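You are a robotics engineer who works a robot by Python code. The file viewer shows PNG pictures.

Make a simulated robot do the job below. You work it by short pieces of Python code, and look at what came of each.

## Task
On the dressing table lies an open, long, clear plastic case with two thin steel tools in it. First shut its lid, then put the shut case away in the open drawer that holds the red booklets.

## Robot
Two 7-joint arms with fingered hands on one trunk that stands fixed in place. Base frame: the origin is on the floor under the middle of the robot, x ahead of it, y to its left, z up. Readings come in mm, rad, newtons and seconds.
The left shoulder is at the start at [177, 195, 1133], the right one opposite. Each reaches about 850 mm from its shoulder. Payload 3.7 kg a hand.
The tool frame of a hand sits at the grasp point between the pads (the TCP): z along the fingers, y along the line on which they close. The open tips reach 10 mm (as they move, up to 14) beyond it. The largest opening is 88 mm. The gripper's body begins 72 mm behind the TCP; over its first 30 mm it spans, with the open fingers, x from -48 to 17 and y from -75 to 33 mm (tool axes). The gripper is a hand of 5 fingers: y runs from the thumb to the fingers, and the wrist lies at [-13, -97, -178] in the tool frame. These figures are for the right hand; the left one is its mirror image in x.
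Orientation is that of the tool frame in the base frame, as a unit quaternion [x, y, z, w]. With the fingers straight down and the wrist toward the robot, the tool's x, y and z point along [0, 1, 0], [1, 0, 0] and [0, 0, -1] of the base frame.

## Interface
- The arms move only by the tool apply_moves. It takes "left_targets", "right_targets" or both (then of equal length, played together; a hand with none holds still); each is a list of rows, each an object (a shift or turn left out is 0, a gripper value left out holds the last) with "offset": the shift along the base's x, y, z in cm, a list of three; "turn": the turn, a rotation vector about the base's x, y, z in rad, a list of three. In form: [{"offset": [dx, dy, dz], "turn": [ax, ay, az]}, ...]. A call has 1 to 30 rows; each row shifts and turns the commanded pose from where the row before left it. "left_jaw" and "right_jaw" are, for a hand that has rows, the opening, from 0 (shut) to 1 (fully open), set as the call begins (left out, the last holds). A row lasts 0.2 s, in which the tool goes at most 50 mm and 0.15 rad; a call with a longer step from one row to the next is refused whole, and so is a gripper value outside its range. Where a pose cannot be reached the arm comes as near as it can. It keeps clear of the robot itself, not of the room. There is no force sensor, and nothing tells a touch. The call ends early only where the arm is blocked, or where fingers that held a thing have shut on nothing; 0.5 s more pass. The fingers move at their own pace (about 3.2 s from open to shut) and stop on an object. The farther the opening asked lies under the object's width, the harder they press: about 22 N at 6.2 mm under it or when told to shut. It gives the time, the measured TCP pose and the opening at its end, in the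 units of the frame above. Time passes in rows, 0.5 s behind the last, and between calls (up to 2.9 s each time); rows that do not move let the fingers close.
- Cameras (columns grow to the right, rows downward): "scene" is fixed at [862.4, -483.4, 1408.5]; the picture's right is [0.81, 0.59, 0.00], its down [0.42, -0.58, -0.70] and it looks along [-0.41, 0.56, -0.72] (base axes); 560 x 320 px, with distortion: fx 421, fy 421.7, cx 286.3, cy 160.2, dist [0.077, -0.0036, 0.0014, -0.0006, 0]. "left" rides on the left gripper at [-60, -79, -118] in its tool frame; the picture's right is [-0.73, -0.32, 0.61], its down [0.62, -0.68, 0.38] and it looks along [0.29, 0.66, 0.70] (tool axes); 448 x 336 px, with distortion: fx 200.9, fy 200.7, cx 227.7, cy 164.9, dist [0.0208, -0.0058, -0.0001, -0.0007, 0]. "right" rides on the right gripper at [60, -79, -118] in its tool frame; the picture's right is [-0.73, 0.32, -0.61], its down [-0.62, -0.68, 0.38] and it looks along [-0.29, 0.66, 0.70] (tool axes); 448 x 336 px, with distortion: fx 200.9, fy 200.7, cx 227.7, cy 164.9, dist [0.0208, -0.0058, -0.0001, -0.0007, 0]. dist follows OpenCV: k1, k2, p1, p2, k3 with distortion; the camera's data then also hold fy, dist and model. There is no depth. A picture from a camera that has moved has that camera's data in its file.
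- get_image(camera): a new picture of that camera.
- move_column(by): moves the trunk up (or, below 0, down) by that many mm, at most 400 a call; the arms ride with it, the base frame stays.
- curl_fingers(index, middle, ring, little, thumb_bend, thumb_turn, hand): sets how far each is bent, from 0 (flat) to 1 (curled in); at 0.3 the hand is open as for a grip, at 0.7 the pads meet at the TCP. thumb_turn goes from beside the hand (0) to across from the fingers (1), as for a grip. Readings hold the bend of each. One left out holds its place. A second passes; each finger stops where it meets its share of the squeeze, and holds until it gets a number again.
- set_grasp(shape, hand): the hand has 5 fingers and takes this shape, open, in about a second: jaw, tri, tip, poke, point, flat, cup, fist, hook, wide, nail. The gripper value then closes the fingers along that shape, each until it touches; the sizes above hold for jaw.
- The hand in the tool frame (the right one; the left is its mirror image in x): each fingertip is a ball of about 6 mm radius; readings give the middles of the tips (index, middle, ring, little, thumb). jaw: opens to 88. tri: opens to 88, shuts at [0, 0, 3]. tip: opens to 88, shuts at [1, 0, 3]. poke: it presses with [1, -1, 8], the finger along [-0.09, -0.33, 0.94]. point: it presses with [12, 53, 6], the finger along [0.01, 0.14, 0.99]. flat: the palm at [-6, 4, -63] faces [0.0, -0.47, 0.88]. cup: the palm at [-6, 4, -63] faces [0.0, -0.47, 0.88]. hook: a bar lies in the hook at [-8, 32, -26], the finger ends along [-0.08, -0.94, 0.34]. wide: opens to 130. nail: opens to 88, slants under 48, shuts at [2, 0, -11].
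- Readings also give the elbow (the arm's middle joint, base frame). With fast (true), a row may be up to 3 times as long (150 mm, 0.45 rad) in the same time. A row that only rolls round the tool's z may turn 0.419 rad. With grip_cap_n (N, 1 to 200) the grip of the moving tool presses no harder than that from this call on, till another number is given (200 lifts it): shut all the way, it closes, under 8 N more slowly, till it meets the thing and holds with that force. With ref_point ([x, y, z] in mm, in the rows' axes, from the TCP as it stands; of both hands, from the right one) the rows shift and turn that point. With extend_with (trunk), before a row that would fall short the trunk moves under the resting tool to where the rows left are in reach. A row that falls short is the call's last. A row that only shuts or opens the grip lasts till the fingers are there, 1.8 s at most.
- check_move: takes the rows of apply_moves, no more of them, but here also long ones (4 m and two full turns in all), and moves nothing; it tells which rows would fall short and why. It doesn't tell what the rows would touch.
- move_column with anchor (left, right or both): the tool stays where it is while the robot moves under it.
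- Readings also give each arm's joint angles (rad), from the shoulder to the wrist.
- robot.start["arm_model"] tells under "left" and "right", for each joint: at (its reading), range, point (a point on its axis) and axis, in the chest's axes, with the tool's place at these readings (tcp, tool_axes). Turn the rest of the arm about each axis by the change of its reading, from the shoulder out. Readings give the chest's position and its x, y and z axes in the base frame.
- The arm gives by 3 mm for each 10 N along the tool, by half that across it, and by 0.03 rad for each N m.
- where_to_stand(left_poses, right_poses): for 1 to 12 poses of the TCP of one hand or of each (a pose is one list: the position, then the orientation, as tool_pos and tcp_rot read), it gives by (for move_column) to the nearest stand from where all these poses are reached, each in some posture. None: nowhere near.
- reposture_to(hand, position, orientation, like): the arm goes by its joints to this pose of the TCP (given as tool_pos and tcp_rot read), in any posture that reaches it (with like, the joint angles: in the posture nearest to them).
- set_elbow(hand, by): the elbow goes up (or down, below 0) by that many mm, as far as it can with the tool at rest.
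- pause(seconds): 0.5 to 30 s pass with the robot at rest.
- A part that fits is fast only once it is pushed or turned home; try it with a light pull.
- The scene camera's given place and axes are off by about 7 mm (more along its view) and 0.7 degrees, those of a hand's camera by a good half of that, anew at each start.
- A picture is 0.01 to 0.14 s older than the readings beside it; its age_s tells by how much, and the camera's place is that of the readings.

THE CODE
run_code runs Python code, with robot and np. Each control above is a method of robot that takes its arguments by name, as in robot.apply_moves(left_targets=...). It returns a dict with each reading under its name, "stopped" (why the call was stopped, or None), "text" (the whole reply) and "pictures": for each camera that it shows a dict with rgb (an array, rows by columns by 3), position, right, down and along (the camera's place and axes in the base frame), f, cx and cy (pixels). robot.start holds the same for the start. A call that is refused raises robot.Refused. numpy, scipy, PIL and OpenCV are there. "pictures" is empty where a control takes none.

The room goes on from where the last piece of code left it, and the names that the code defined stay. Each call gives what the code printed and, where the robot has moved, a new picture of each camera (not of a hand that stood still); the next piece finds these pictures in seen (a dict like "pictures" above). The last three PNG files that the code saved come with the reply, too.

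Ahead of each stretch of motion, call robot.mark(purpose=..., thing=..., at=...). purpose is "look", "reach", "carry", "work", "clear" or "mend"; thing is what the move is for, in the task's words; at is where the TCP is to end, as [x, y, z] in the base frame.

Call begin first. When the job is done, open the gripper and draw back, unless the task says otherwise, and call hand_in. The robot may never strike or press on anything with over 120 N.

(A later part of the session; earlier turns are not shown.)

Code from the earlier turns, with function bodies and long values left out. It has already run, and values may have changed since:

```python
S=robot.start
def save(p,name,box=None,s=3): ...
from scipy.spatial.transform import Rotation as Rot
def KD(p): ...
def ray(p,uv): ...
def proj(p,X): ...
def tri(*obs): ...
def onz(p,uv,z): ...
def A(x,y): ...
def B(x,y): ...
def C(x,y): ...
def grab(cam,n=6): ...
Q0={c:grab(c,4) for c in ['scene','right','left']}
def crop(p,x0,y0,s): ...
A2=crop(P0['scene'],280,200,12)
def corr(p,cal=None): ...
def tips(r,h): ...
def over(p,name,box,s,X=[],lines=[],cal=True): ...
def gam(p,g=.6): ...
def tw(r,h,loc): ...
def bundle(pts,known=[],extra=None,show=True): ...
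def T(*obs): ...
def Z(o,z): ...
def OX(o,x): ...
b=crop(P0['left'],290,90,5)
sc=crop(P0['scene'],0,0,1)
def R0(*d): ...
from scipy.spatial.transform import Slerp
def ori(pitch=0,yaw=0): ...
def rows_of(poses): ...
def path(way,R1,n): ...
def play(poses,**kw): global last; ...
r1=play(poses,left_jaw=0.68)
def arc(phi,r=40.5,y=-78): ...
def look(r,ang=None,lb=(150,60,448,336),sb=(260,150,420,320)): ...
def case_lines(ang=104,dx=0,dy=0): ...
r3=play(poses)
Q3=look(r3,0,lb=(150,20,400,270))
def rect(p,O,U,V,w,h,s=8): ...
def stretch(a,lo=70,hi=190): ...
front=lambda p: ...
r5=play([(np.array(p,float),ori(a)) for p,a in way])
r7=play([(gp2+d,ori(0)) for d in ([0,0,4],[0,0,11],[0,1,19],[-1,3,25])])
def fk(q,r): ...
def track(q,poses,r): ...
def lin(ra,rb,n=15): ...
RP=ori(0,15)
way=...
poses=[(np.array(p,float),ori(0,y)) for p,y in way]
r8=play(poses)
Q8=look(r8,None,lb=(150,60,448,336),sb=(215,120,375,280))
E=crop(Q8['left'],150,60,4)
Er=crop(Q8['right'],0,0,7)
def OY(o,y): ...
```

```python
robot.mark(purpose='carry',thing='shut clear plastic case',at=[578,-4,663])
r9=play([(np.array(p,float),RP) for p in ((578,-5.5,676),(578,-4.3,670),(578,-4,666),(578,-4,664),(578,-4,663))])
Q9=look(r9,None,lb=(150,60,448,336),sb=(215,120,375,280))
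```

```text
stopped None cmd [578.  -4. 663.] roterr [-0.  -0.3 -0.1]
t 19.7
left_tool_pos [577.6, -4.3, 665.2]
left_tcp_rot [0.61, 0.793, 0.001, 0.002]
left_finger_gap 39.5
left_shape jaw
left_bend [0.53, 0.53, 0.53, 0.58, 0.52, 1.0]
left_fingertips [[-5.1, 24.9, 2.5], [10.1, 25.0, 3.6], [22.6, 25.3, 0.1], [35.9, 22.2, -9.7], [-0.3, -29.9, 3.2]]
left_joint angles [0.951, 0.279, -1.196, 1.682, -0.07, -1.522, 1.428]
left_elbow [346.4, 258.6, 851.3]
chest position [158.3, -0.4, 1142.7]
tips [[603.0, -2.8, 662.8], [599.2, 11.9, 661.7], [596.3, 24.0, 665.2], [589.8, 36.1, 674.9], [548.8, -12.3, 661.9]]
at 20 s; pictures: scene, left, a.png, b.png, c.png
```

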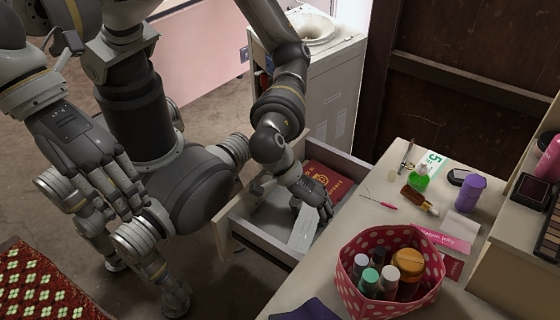

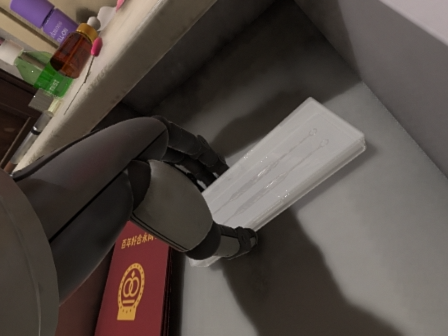

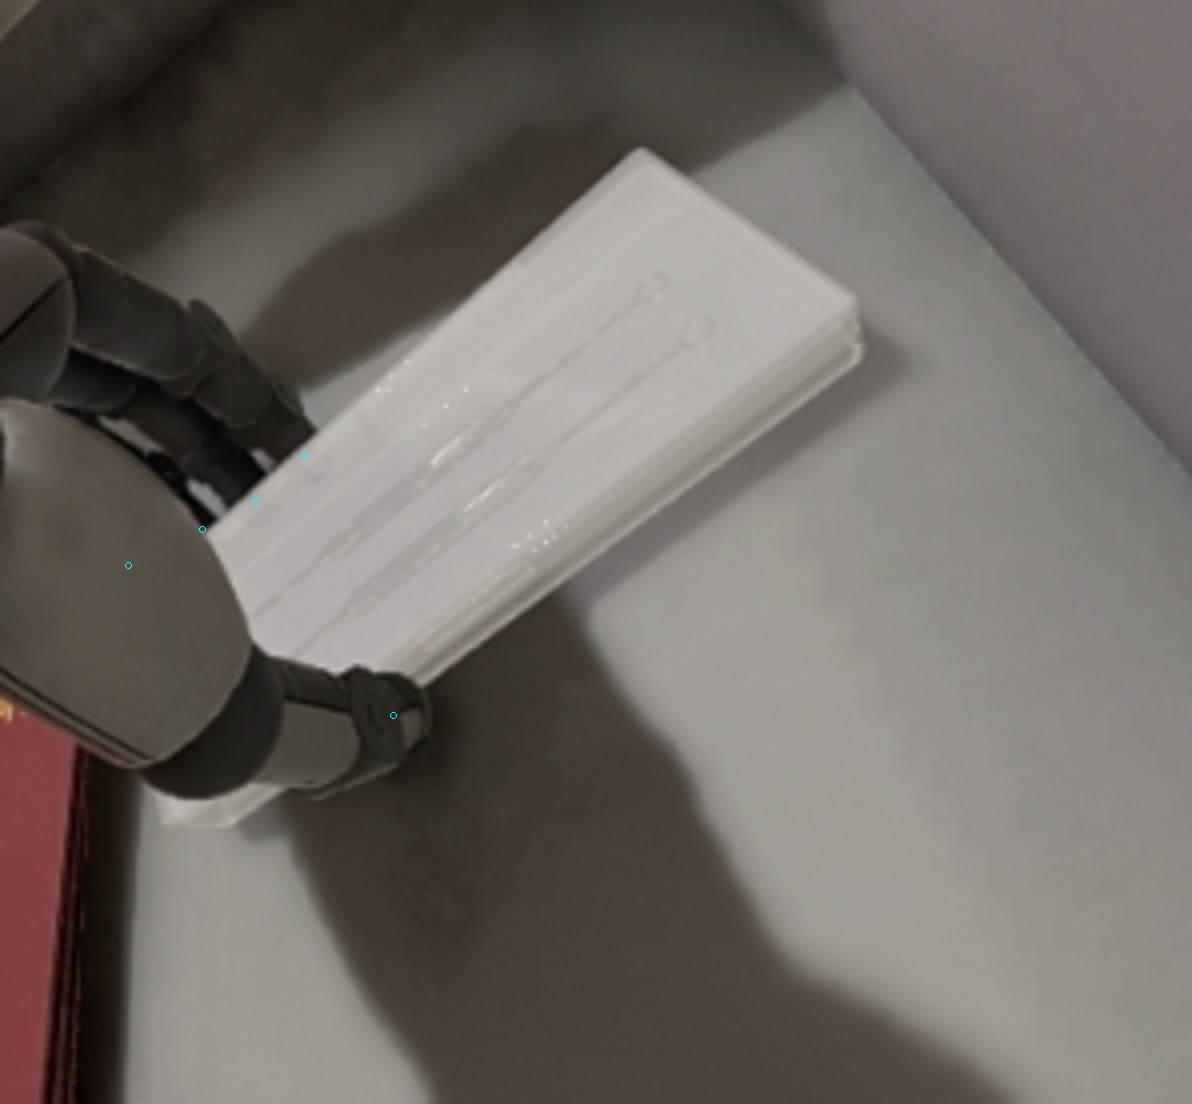

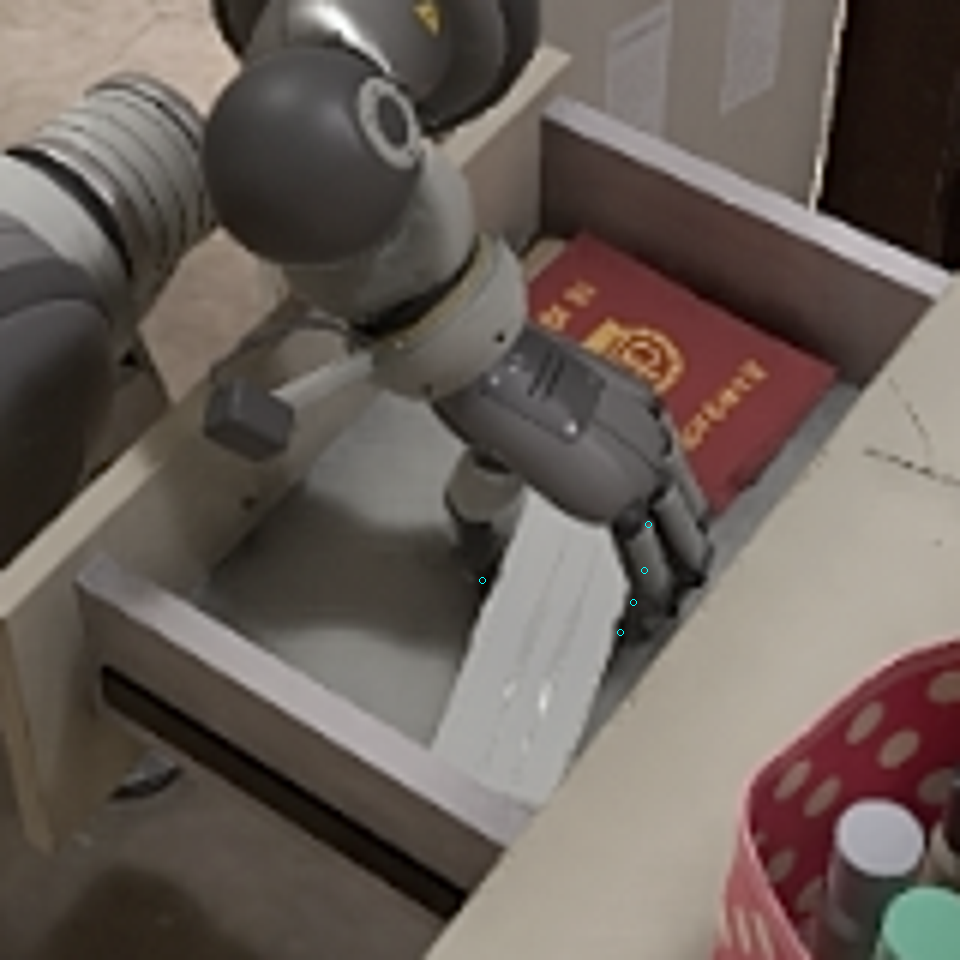

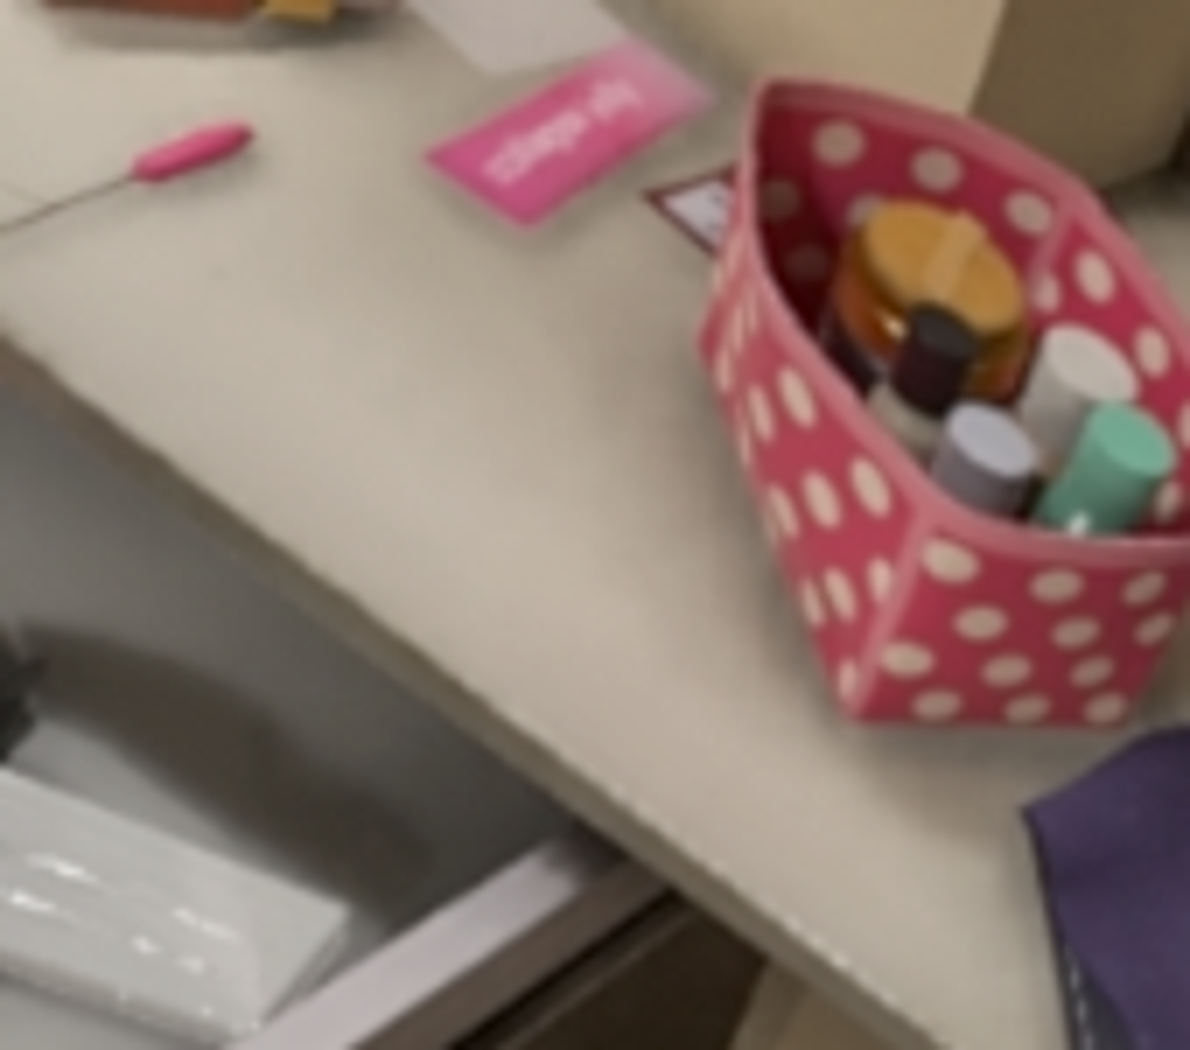

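```python
robot.mark(purpose='clear',thing='shut clear plastic case',at=[545,40,880])
r10=play([(np.array(p,float),RP) for p in ((578,-4,664.5),(578,-4,665.5),(578,-4,666))],left_jaw=0.7)
if r10['left_finger_gap']>54 and not r10['stopped']:
    way=[((578,-4,672),15),((577,-4,686),15),((572,-3,708),15),((566,-1,738),14),((561,4,772),12),((556,13,806),9),((551,24,838),6),((547,34,864),3),((545,40,880),1)]
    r11=play([(np.array(p,float),ori(0,y)) for p,y in way],left_jaw=1.0)
    Q11=look(r11,None,lb=(224,100,448,336),sb=(215,120,375,280))
    save(gam(Q11['right'],.8),'c.png',(0,0,200,200),6)
```

```text
stopped None cmd [578.  -4. 666.] roterr [ 0.  -0.2 -0.1]
t 20.7
left_tool_pos [577.8, -4.2, 666.7]
left_tcp_rot [0.61, 0.793, 0.001, 0.001]
left_finger_gap 53.2
left_shape jaw
left_bend [0.47, 0.47, 0.47, 0.51, 0.45, 0.99]
left_fingertips [[-4.9, 30.9, 3.2], [9.2, 31.1, 2.7], [23.2, 32.5, -0.1], [35.8, 28.2, -10.5], [0.3, -36.1, 3.4]]
left_joint angles [0.951, 0.279, -1.194, 1.688, -0.068, -1.529, 1.424]
left_elbow [344.2, 261.0, 851.7]
chest position [158.8, -0.4, 1142.5]
tips [[608.9, -1.0, 663.6], [605.5, 12.7, 664.1], [603.3, 26.6, 666.9], [595.8, 37.6, 677.3], [542.8, -13.2, 663.2]]
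at 21 s; pictures: scene, left
```

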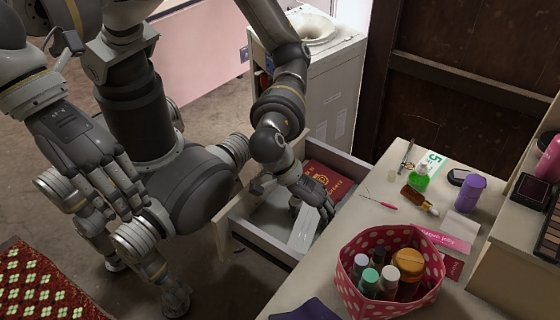

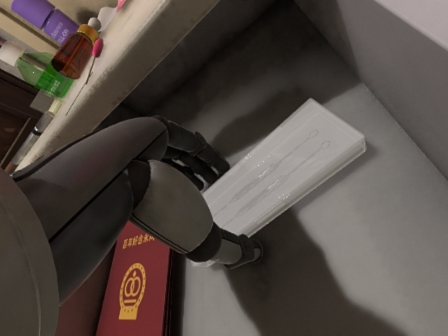

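```python
robot.mark(purpose='clear',thing='shut clear plastic case',at=[545,40,880])
way=[((578,-4,672),15),((577,-4,686),15),((572,-3,708),15),((566,-1,738),14),((561,4,772),12),((556,13,806),9),((551,24,838),6),((547,34,864),3),((545,40,880),1)]
r11=play([(np.array(p,float),ori(0,y)) for p,y in way],left_jaw=1.0)
Q11=look(r11,None,lb=(224,60,448,336),sb=(205,120,385,280))
save(gam(Q11['right'],.8),'c.png',(0,0,200,200),6)
```

```text
stopped None cmd [545.  40. 880.] roterr [ 0.2  0.1 -0.1]
t 23.2
left_tool_pos [542.6, 38.8, 881.5]
left_tcp_rot [0.702, 0.713, 0.001, -0.002]
left_finger_gap 82.0
left_shape jaw
left_bend [0.32, 0.3, 0.3, 0.33, 0.34, 0.97]
left_fingertips [[-5.1, 47.4, 2.3], [9.6, 50.0, 3.3], [24.6, 51.2, -0.6], [34.6, 44.0, -14.5], [0.4, -49.5, 0.1]]
left_joint angles [1.155, 0.436, -0.979, 2.307, 0.314, -1.967, 1.147]
left_elbow [393.3, 313.7, 907.5]
chest position [159.2, -0.4, 1141.5]
tips [[590.1, 34.4, 879.1], [592.4, 49.2, 878.2], [593.4, 64.2, 882.1], [586.1, 74.0, 896.1], [493.1, 38.4, 881.5]]
at 24 s; pictures: scene, left, a.png, b.png, c.png
```

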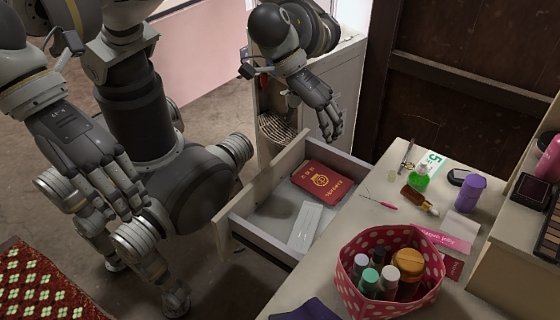

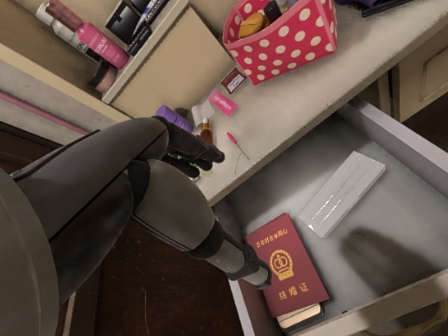

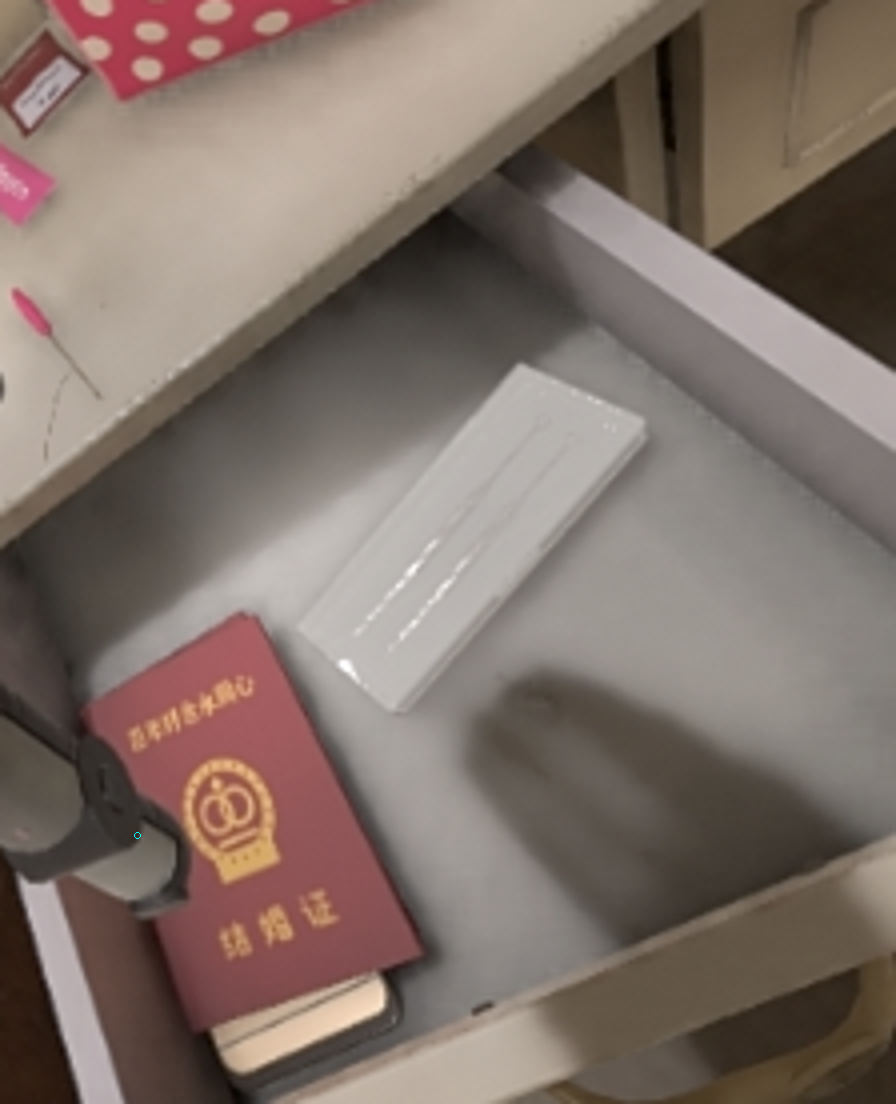

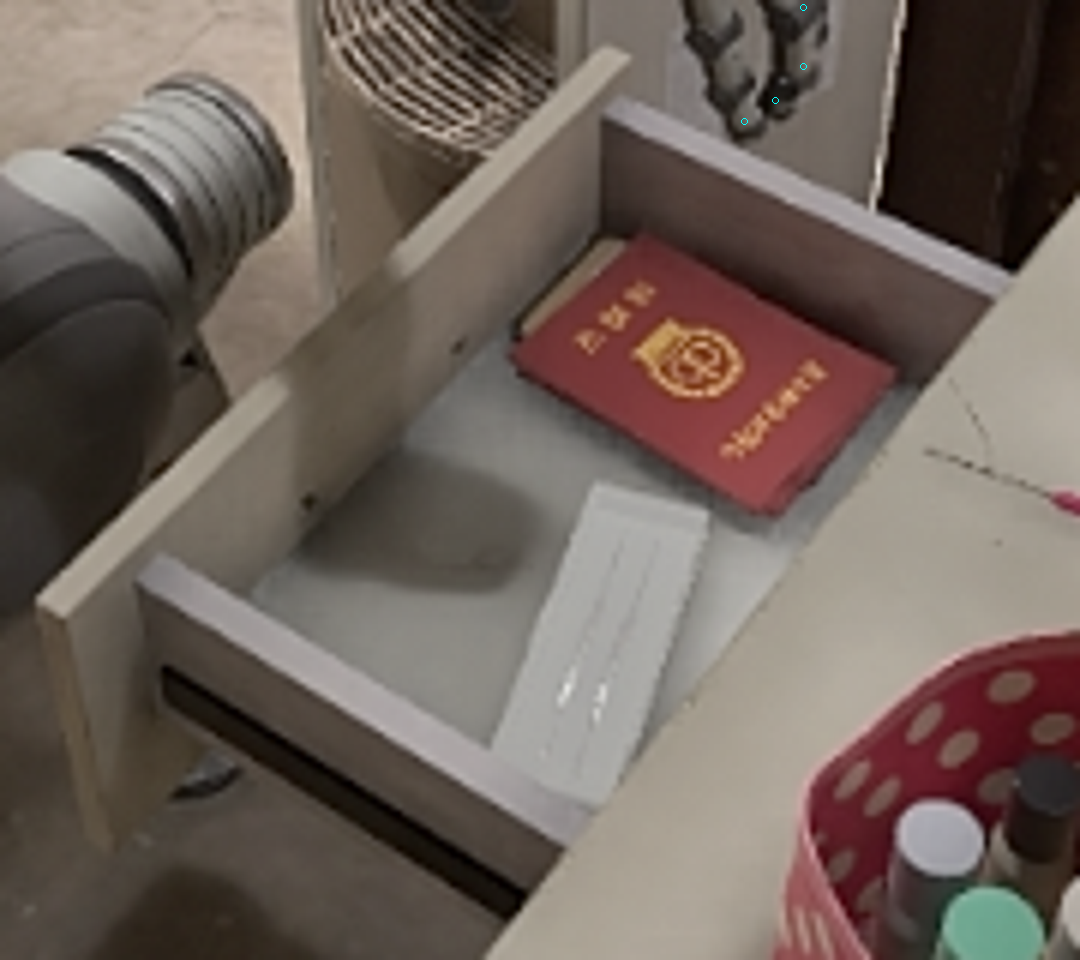

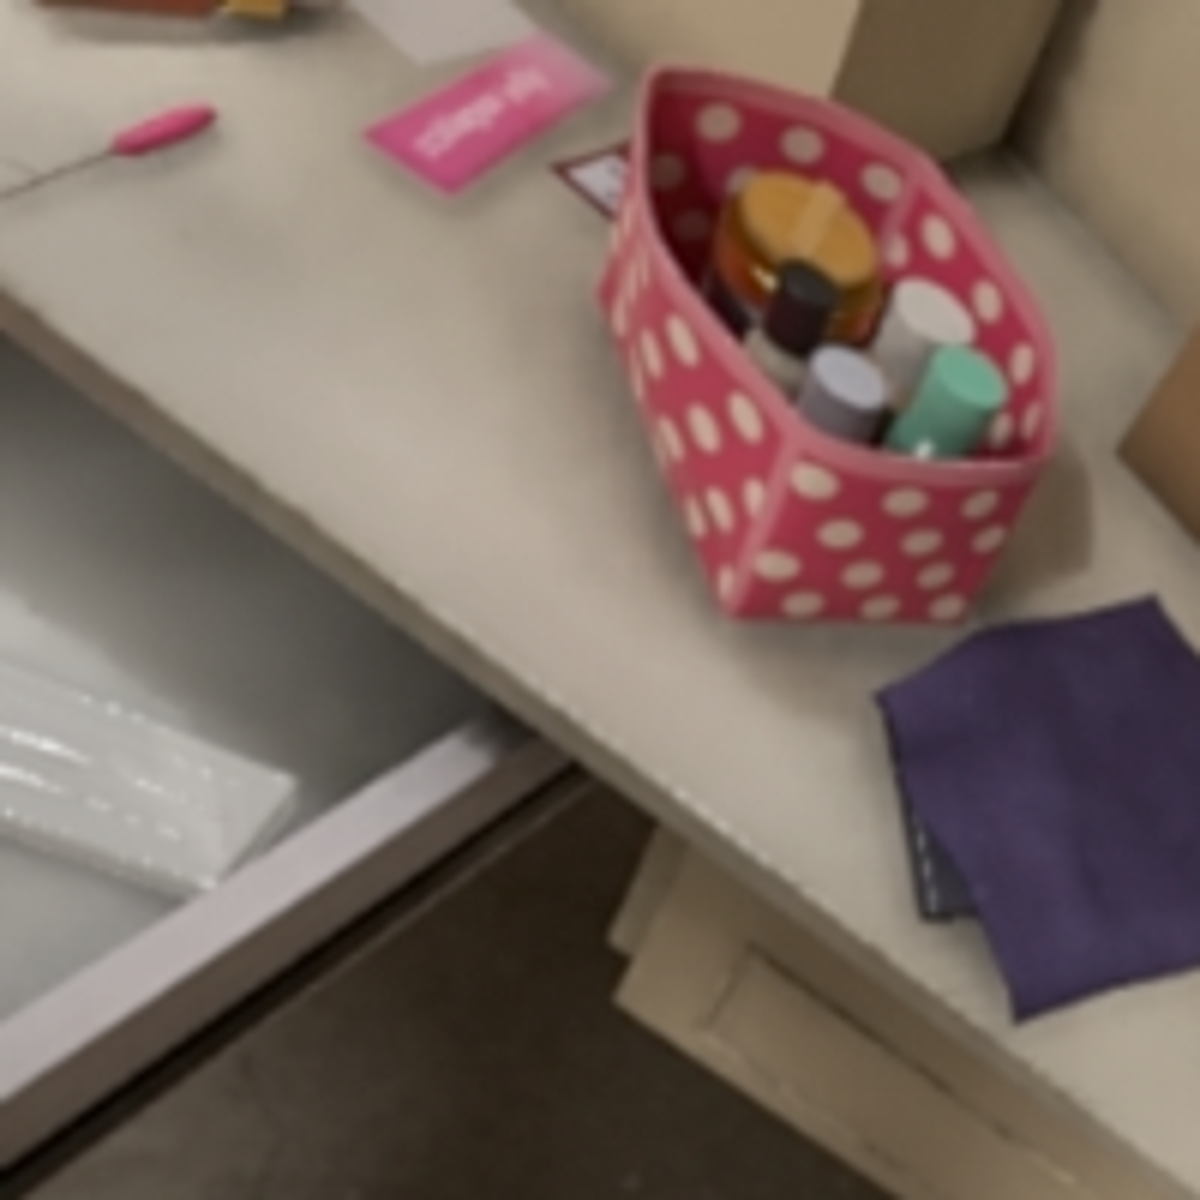

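Request:
hand_in()

```text
Handed in.
```

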